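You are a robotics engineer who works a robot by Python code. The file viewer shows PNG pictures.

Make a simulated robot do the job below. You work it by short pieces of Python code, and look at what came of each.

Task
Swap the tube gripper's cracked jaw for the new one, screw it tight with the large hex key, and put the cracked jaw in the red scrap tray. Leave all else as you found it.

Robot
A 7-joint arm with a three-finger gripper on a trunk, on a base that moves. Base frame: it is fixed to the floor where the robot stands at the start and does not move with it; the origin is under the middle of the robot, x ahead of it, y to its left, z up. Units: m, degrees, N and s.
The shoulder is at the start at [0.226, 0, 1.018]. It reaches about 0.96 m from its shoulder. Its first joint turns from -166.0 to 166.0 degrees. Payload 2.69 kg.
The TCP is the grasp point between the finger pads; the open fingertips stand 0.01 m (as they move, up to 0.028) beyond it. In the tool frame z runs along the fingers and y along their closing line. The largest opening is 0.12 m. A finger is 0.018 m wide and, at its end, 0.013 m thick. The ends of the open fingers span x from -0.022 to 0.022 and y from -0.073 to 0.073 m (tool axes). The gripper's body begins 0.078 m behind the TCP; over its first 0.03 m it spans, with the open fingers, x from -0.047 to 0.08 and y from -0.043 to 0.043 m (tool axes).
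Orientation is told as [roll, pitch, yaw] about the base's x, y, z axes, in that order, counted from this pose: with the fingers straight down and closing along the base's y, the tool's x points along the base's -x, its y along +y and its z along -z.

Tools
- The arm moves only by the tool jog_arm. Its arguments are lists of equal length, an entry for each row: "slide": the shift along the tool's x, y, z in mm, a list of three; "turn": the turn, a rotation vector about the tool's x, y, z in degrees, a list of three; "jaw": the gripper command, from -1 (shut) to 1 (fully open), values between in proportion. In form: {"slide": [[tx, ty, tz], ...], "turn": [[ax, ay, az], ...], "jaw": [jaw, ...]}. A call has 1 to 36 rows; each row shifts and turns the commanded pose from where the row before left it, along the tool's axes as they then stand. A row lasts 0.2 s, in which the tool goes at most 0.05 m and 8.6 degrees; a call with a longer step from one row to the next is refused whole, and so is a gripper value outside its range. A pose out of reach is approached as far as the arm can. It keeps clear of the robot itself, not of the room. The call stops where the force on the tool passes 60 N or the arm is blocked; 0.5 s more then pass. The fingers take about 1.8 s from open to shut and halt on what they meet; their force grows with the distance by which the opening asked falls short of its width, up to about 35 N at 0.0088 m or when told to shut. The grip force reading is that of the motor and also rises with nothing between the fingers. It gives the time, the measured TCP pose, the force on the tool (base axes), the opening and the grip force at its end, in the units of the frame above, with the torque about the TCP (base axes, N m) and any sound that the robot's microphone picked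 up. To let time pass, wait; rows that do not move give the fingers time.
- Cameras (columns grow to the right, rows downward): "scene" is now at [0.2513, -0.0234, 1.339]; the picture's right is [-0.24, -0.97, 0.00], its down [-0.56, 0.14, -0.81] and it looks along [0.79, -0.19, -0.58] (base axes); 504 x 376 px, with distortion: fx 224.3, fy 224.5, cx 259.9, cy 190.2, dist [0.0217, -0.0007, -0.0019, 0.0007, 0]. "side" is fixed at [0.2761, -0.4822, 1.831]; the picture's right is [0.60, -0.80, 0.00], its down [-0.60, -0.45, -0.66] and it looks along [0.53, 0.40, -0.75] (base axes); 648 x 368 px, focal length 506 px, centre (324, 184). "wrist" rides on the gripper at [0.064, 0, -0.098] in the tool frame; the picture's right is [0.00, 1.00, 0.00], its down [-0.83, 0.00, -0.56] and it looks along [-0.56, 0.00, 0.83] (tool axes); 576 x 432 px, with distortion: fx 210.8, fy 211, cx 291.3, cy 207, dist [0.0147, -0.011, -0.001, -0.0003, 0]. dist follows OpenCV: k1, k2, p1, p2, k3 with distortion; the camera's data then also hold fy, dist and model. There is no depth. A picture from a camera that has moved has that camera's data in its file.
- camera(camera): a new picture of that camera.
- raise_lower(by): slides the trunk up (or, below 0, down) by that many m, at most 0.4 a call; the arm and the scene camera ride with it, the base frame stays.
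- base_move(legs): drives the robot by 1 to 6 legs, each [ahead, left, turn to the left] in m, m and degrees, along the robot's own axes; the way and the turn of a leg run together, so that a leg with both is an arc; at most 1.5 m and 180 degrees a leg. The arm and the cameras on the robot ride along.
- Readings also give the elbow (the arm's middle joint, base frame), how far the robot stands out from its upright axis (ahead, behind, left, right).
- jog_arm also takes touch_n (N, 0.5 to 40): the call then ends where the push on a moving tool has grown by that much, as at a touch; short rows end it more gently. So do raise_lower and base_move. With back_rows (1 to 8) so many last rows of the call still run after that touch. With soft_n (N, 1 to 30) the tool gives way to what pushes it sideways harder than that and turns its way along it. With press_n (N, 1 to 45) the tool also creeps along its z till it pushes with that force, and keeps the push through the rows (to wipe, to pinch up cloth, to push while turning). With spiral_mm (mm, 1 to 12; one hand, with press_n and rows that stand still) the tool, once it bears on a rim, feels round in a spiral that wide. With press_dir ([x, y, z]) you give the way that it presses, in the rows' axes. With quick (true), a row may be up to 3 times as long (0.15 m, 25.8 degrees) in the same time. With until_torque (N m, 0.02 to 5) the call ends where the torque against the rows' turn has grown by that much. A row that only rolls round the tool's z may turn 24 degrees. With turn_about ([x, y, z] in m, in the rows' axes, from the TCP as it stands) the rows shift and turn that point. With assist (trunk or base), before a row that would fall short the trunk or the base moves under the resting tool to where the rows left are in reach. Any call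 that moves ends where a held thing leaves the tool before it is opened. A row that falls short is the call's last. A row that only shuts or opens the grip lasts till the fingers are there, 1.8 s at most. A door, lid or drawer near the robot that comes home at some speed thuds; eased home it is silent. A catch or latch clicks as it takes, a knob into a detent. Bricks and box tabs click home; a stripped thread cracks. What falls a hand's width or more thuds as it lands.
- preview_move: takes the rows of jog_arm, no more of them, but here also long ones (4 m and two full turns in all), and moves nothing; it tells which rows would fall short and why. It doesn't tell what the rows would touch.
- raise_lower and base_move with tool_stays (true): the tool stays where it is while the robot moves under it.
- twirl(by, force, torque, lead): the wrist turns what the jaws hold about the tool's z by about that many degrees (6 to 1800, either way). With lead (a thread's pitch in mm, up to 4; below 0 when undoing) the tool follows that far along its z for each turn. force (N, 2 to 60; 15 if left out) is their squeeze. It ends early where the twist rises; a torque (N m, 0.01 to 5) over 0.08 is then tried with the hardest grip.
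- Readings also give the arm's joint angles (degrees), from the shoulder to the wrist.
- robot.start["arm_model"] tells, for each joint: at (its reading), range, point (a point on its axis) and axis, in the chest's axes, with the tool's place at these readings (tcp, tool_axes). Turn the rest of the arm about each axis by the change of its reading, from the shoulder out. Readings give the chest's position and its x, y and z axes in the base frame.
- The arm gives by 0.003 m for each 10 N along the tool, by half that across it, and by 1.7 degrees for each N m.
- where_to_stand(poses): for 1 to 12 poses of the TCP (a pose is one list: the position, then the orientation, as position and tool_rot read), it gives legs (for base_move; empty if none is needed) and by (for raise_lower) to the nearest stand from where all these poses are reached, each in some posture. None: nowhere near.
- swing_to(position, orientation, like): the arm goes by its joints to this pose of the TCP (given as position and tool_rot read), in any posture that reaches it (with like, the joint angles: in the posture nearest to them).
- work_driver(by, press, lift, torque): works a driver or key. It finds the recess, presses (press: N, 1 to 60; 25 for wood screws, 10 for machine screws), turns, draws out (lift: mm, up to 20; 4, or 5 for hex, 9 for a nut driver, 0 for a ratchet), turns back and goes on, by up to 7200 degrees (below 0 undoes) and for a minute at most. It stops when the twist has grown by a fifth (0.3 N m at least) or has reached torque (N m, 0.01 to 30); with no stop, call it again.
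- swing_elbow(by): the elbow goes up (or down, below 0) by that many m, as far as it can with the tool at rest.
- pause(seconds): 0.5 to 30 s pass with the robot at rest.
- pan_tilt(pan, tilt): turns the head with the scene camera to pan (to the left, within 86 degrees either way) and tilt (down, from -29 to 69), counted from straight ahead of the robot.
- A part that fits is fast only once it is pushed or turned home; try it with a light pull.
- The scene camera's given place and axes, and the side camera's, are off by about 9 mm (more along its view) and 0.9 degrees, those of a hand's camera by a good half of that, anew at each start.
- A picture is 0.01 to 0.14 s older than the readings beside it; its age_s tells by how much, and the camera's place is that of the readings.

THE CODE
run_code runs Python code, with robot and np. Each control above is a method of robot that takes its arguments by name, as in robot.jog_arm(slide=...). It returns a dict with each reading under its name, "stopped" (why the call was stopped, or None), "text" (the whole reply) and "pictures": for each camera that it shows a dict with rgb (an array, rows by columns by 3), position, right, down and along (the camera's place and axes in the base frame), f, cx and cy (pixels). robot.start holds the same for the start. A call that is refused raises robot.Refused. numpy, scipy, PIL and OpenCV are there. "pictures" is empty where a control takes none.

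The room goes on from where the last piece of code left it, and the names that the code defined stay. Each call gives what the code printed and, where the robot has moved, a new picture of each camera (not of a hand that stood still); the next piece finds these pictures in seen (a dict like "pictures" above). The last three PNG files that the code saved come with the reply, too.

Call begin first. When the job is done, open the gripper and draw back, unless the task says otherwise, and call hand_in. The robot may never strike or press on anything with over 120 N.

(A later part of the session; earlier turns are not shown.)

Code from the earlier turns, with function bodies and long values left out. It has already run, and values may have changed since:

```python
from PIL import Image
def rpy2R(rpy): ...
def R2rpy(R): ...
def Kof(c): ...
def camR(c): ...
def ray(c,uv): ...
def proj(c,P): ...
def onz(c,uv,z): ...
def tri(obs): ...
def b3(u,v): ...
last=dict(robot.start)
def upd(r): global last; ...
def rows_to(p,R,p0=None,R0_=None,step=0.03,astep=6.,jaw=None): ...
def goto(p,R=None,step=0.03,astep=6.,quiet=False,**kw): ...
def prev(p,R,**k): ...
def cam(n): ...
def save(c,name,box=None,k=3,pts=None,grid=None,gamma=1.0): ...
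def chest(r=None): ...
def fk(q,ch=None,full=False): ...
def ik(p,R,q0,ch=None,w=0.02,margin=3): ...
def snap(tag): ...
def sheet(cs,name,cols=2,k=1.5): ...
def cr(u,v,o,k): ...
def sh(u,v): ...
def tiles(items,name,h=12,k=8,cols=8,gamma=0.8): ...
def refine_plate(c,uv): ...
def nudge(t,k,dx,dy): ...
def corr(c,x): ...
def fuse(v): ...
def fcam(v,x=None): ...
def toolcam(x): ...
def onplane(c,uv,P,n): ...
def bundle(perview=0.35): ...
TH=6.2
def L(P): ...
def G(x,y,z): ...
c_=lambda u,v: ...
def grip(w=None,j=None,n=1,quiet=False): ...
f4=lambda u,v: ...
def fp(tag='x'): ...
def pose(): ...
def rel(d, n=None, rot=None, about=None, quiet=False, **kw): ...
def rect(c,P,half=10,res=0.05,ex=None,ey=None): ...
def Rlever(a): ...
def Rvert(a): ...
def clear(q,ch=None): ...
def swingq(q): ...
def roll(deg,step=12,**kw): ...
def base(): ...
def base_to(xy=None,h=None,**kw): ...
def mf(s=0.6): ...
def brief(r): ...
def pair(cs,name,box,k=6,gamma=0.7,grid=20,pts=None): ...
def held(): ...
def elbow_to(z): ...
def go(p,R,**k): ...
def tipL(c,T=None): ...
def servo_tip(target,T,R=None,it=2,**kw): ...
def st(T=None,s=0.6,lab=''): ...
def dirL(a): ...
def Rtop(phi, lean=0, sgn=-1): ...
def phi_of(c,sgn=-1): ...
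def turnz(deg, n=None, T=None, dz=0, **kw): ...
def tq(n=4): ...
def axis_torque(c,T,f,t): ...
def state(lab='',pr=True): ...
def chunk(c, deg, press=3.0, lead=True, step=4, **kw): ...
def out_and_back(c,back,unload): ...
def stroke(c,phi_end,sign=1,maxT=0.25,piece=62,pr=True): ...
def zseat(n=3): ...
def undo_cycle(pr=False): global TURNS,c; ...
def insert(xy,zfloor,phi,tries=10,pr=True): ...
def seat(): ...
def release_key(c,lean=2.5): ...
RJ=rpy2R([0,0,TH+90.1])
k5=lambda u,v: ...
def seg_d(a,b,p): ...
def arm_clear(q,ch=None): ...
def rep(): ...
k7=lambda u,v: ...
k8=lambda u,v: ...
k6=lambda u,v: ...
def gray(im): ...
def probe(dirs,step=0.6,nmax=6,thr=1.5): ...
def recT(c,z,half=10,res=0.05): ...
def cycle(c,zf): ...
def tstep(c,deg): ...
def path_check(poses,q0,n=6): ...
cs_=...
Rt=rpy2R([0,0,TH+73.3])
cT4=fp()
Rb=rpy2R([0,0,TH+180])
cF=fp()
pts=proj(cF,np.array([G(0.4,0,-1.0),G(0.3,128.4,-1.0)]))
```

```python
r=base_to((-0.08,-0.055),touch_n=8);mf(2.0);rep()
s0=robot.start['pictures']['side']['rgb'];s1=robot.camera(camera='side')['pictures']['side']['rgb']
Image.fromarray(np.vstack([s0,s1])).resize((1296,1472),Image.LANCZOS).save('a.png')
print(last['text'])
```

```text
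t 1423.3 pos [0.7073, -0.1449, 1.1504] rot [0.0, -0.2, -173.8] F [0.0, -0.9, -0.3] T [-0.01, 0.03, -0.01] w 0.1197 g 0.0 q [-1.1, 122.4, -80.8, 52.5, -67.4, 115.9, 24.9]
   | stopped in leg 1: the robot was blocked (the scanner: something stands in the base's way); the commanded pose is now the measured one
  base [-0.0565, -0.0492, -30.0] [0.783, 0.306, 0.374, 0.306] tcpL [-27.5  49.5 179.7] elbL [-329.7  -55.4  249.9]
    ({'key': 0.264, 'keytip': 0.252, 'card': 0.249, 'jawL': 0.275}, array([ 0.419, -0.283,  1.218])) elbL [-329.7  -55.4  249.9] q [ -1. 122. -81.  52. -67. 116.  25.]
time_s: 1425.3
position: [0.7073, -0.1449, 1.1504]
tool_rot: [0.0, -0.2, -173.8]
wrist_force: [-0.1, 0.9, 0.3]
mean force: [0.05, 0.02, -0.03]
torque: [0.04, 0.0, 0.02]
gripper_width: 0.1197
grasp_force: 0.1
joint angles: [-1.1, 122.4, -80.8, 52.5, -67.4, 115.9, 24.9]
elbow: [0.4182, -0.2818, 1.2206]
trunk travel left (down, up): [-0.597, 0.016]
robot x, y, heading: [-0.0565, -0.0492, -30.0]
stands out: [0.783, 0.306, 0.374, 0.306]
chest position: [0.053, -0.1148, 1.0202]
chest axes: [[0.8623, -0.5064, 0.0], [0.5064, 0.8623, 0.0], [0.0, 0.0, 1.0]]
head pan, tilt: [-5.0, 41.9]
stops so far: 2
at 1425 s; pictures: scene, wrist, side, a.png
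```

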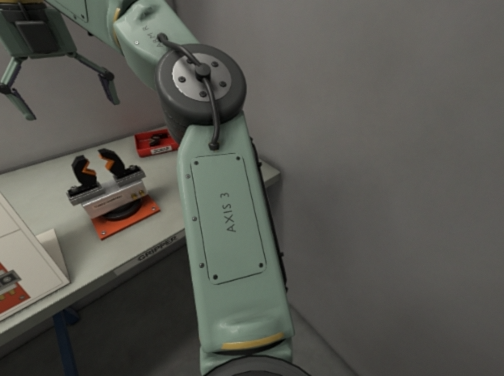

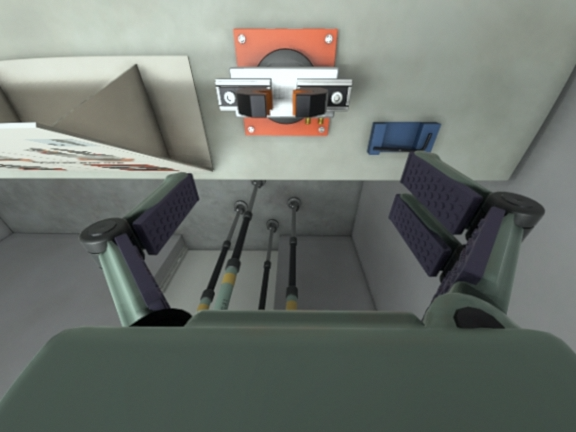

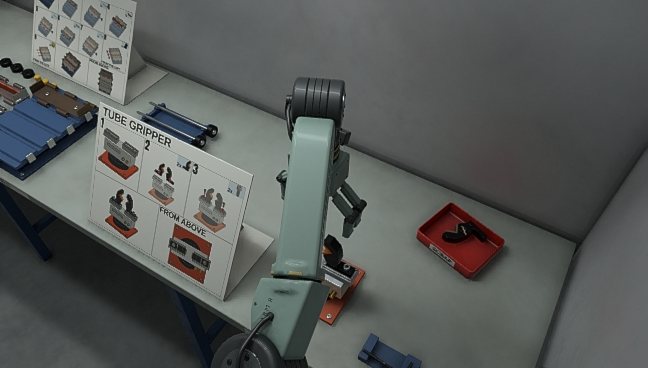

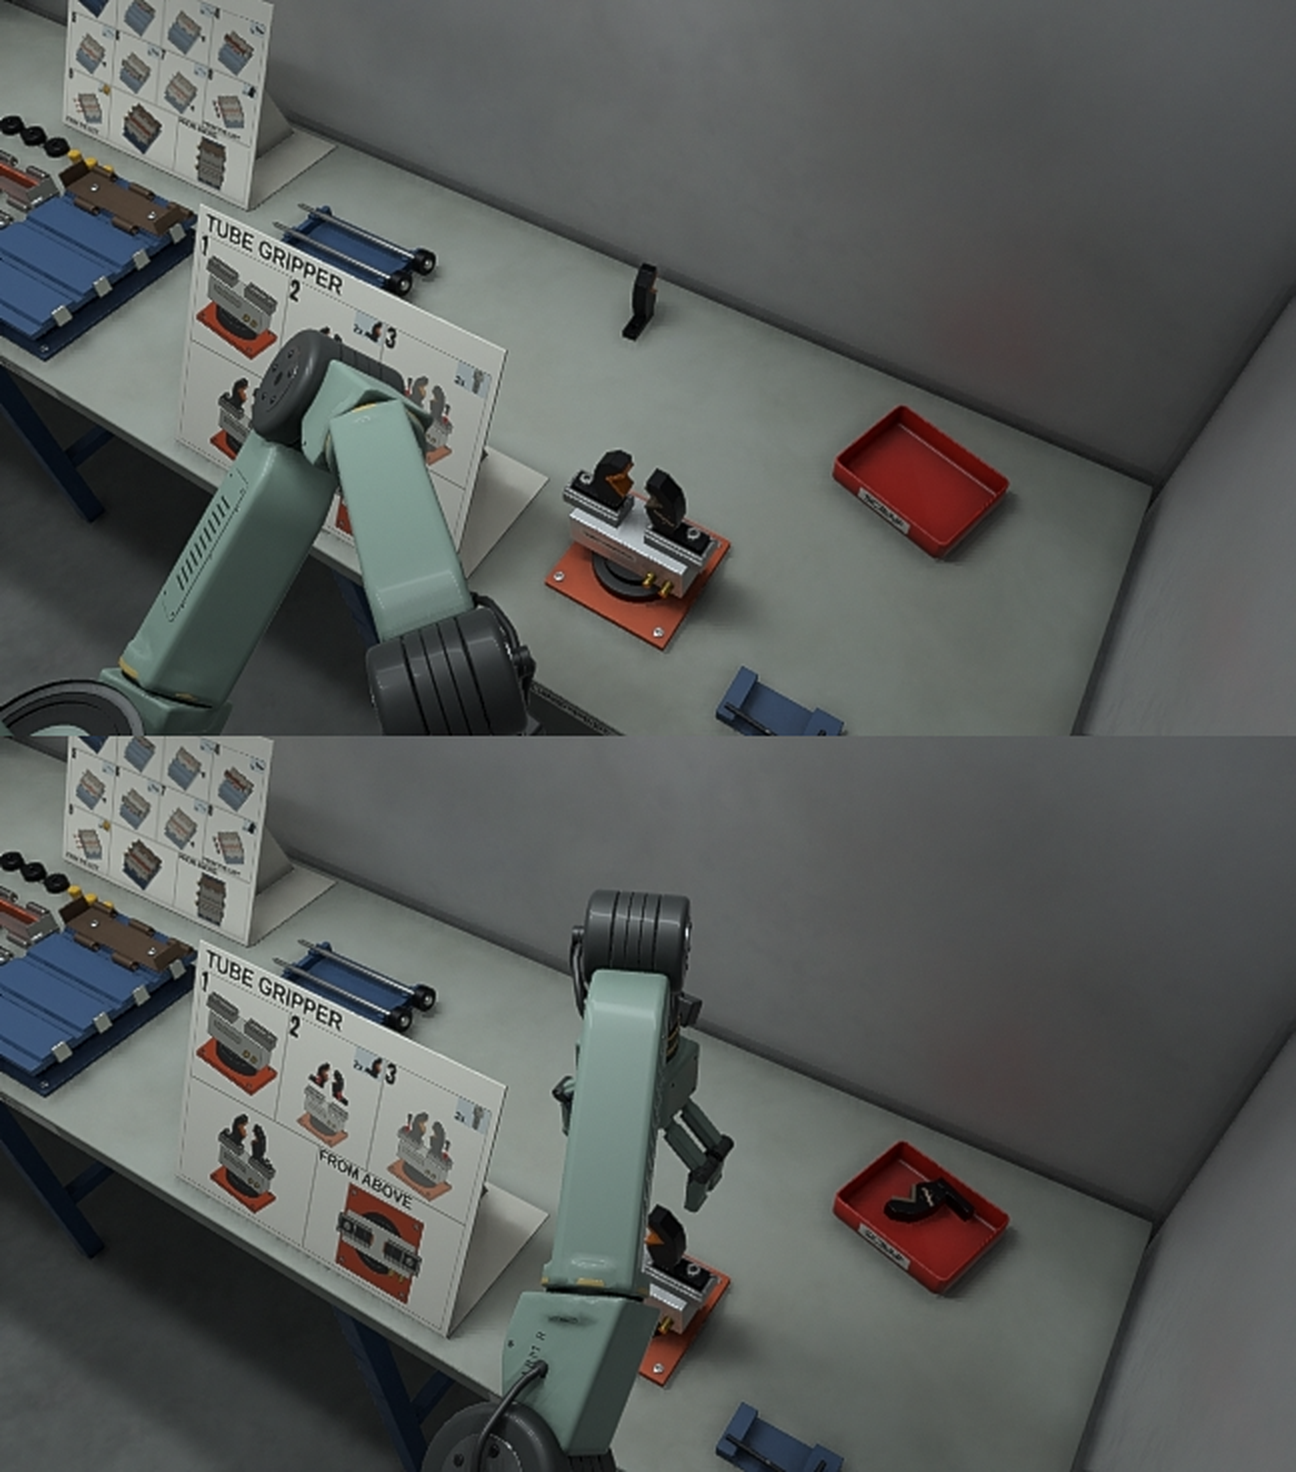

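```python
cB=fp()
for uv in [(200,250),(260,247),(320,237),(352,236)]:
    print(uv,onplane(cB,uv,np.array([0,0,0.]),[0,0,1]).round(3))
save(cB,'a',box=(140,170,400,320),k=4,gamma=0.7,grid=20)
r=base_to((-0.015,-0.04),touch_n=8);mf(1.0)
```

```text
(200, 250) [-0.597  0.486  0.   ]
(260, 247) [-0.503 -0.011  0.   ]
(320, 237) [-0.336 -0.481  0.   ]
(352, 236) [-0.295 -0.729  0.   ]
t 1426.7 pos [0.7507, -0.1353, 1.1493] rot [0.0, -0.3, -173.8] F [0.0, 0.8, -0.2] T [0.02, 0.01, -0.05] w 0.1197 g 0.1 q [-1.1, 122.4, -80.8, 52.5, -67.4, 115.9, 24.8]
  base [-0.0149, -0.0433, -30.5] [0.784, 0.306, 0.374, 0.306] tcpL [ 16.7  54.4 178.6] elbL [-286.4  -49.6  248.7]
at 1428 s; pictures: scene, wrist, side, a.png
```

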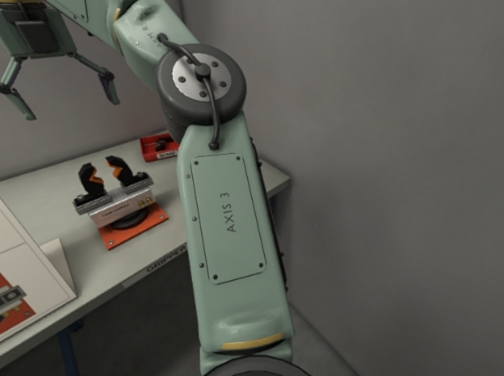

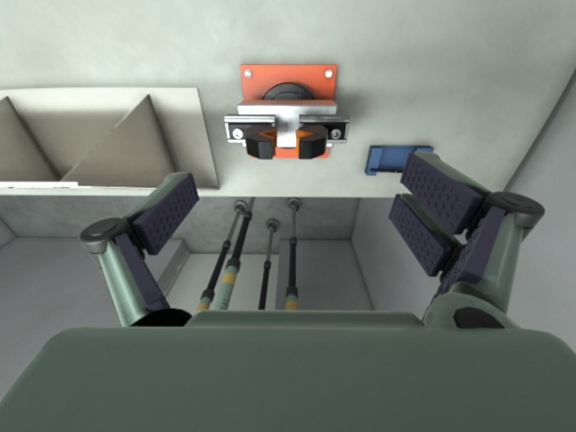

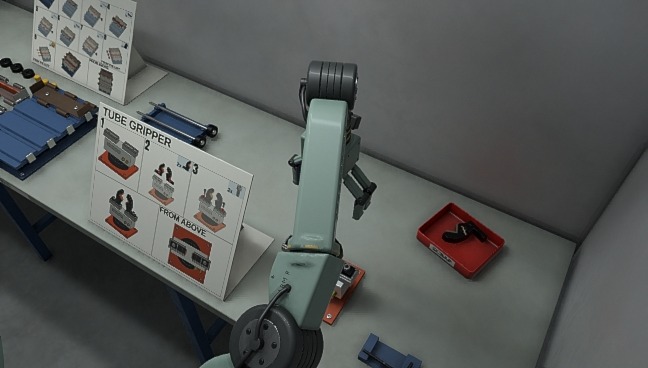

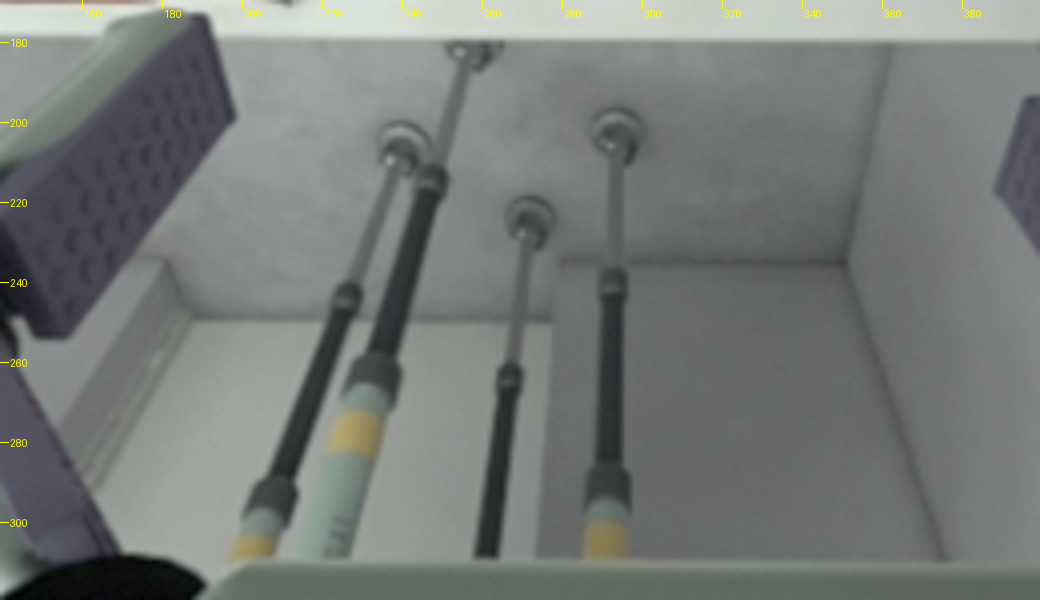

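Request:
hand_in()

```text
Handed in.
```

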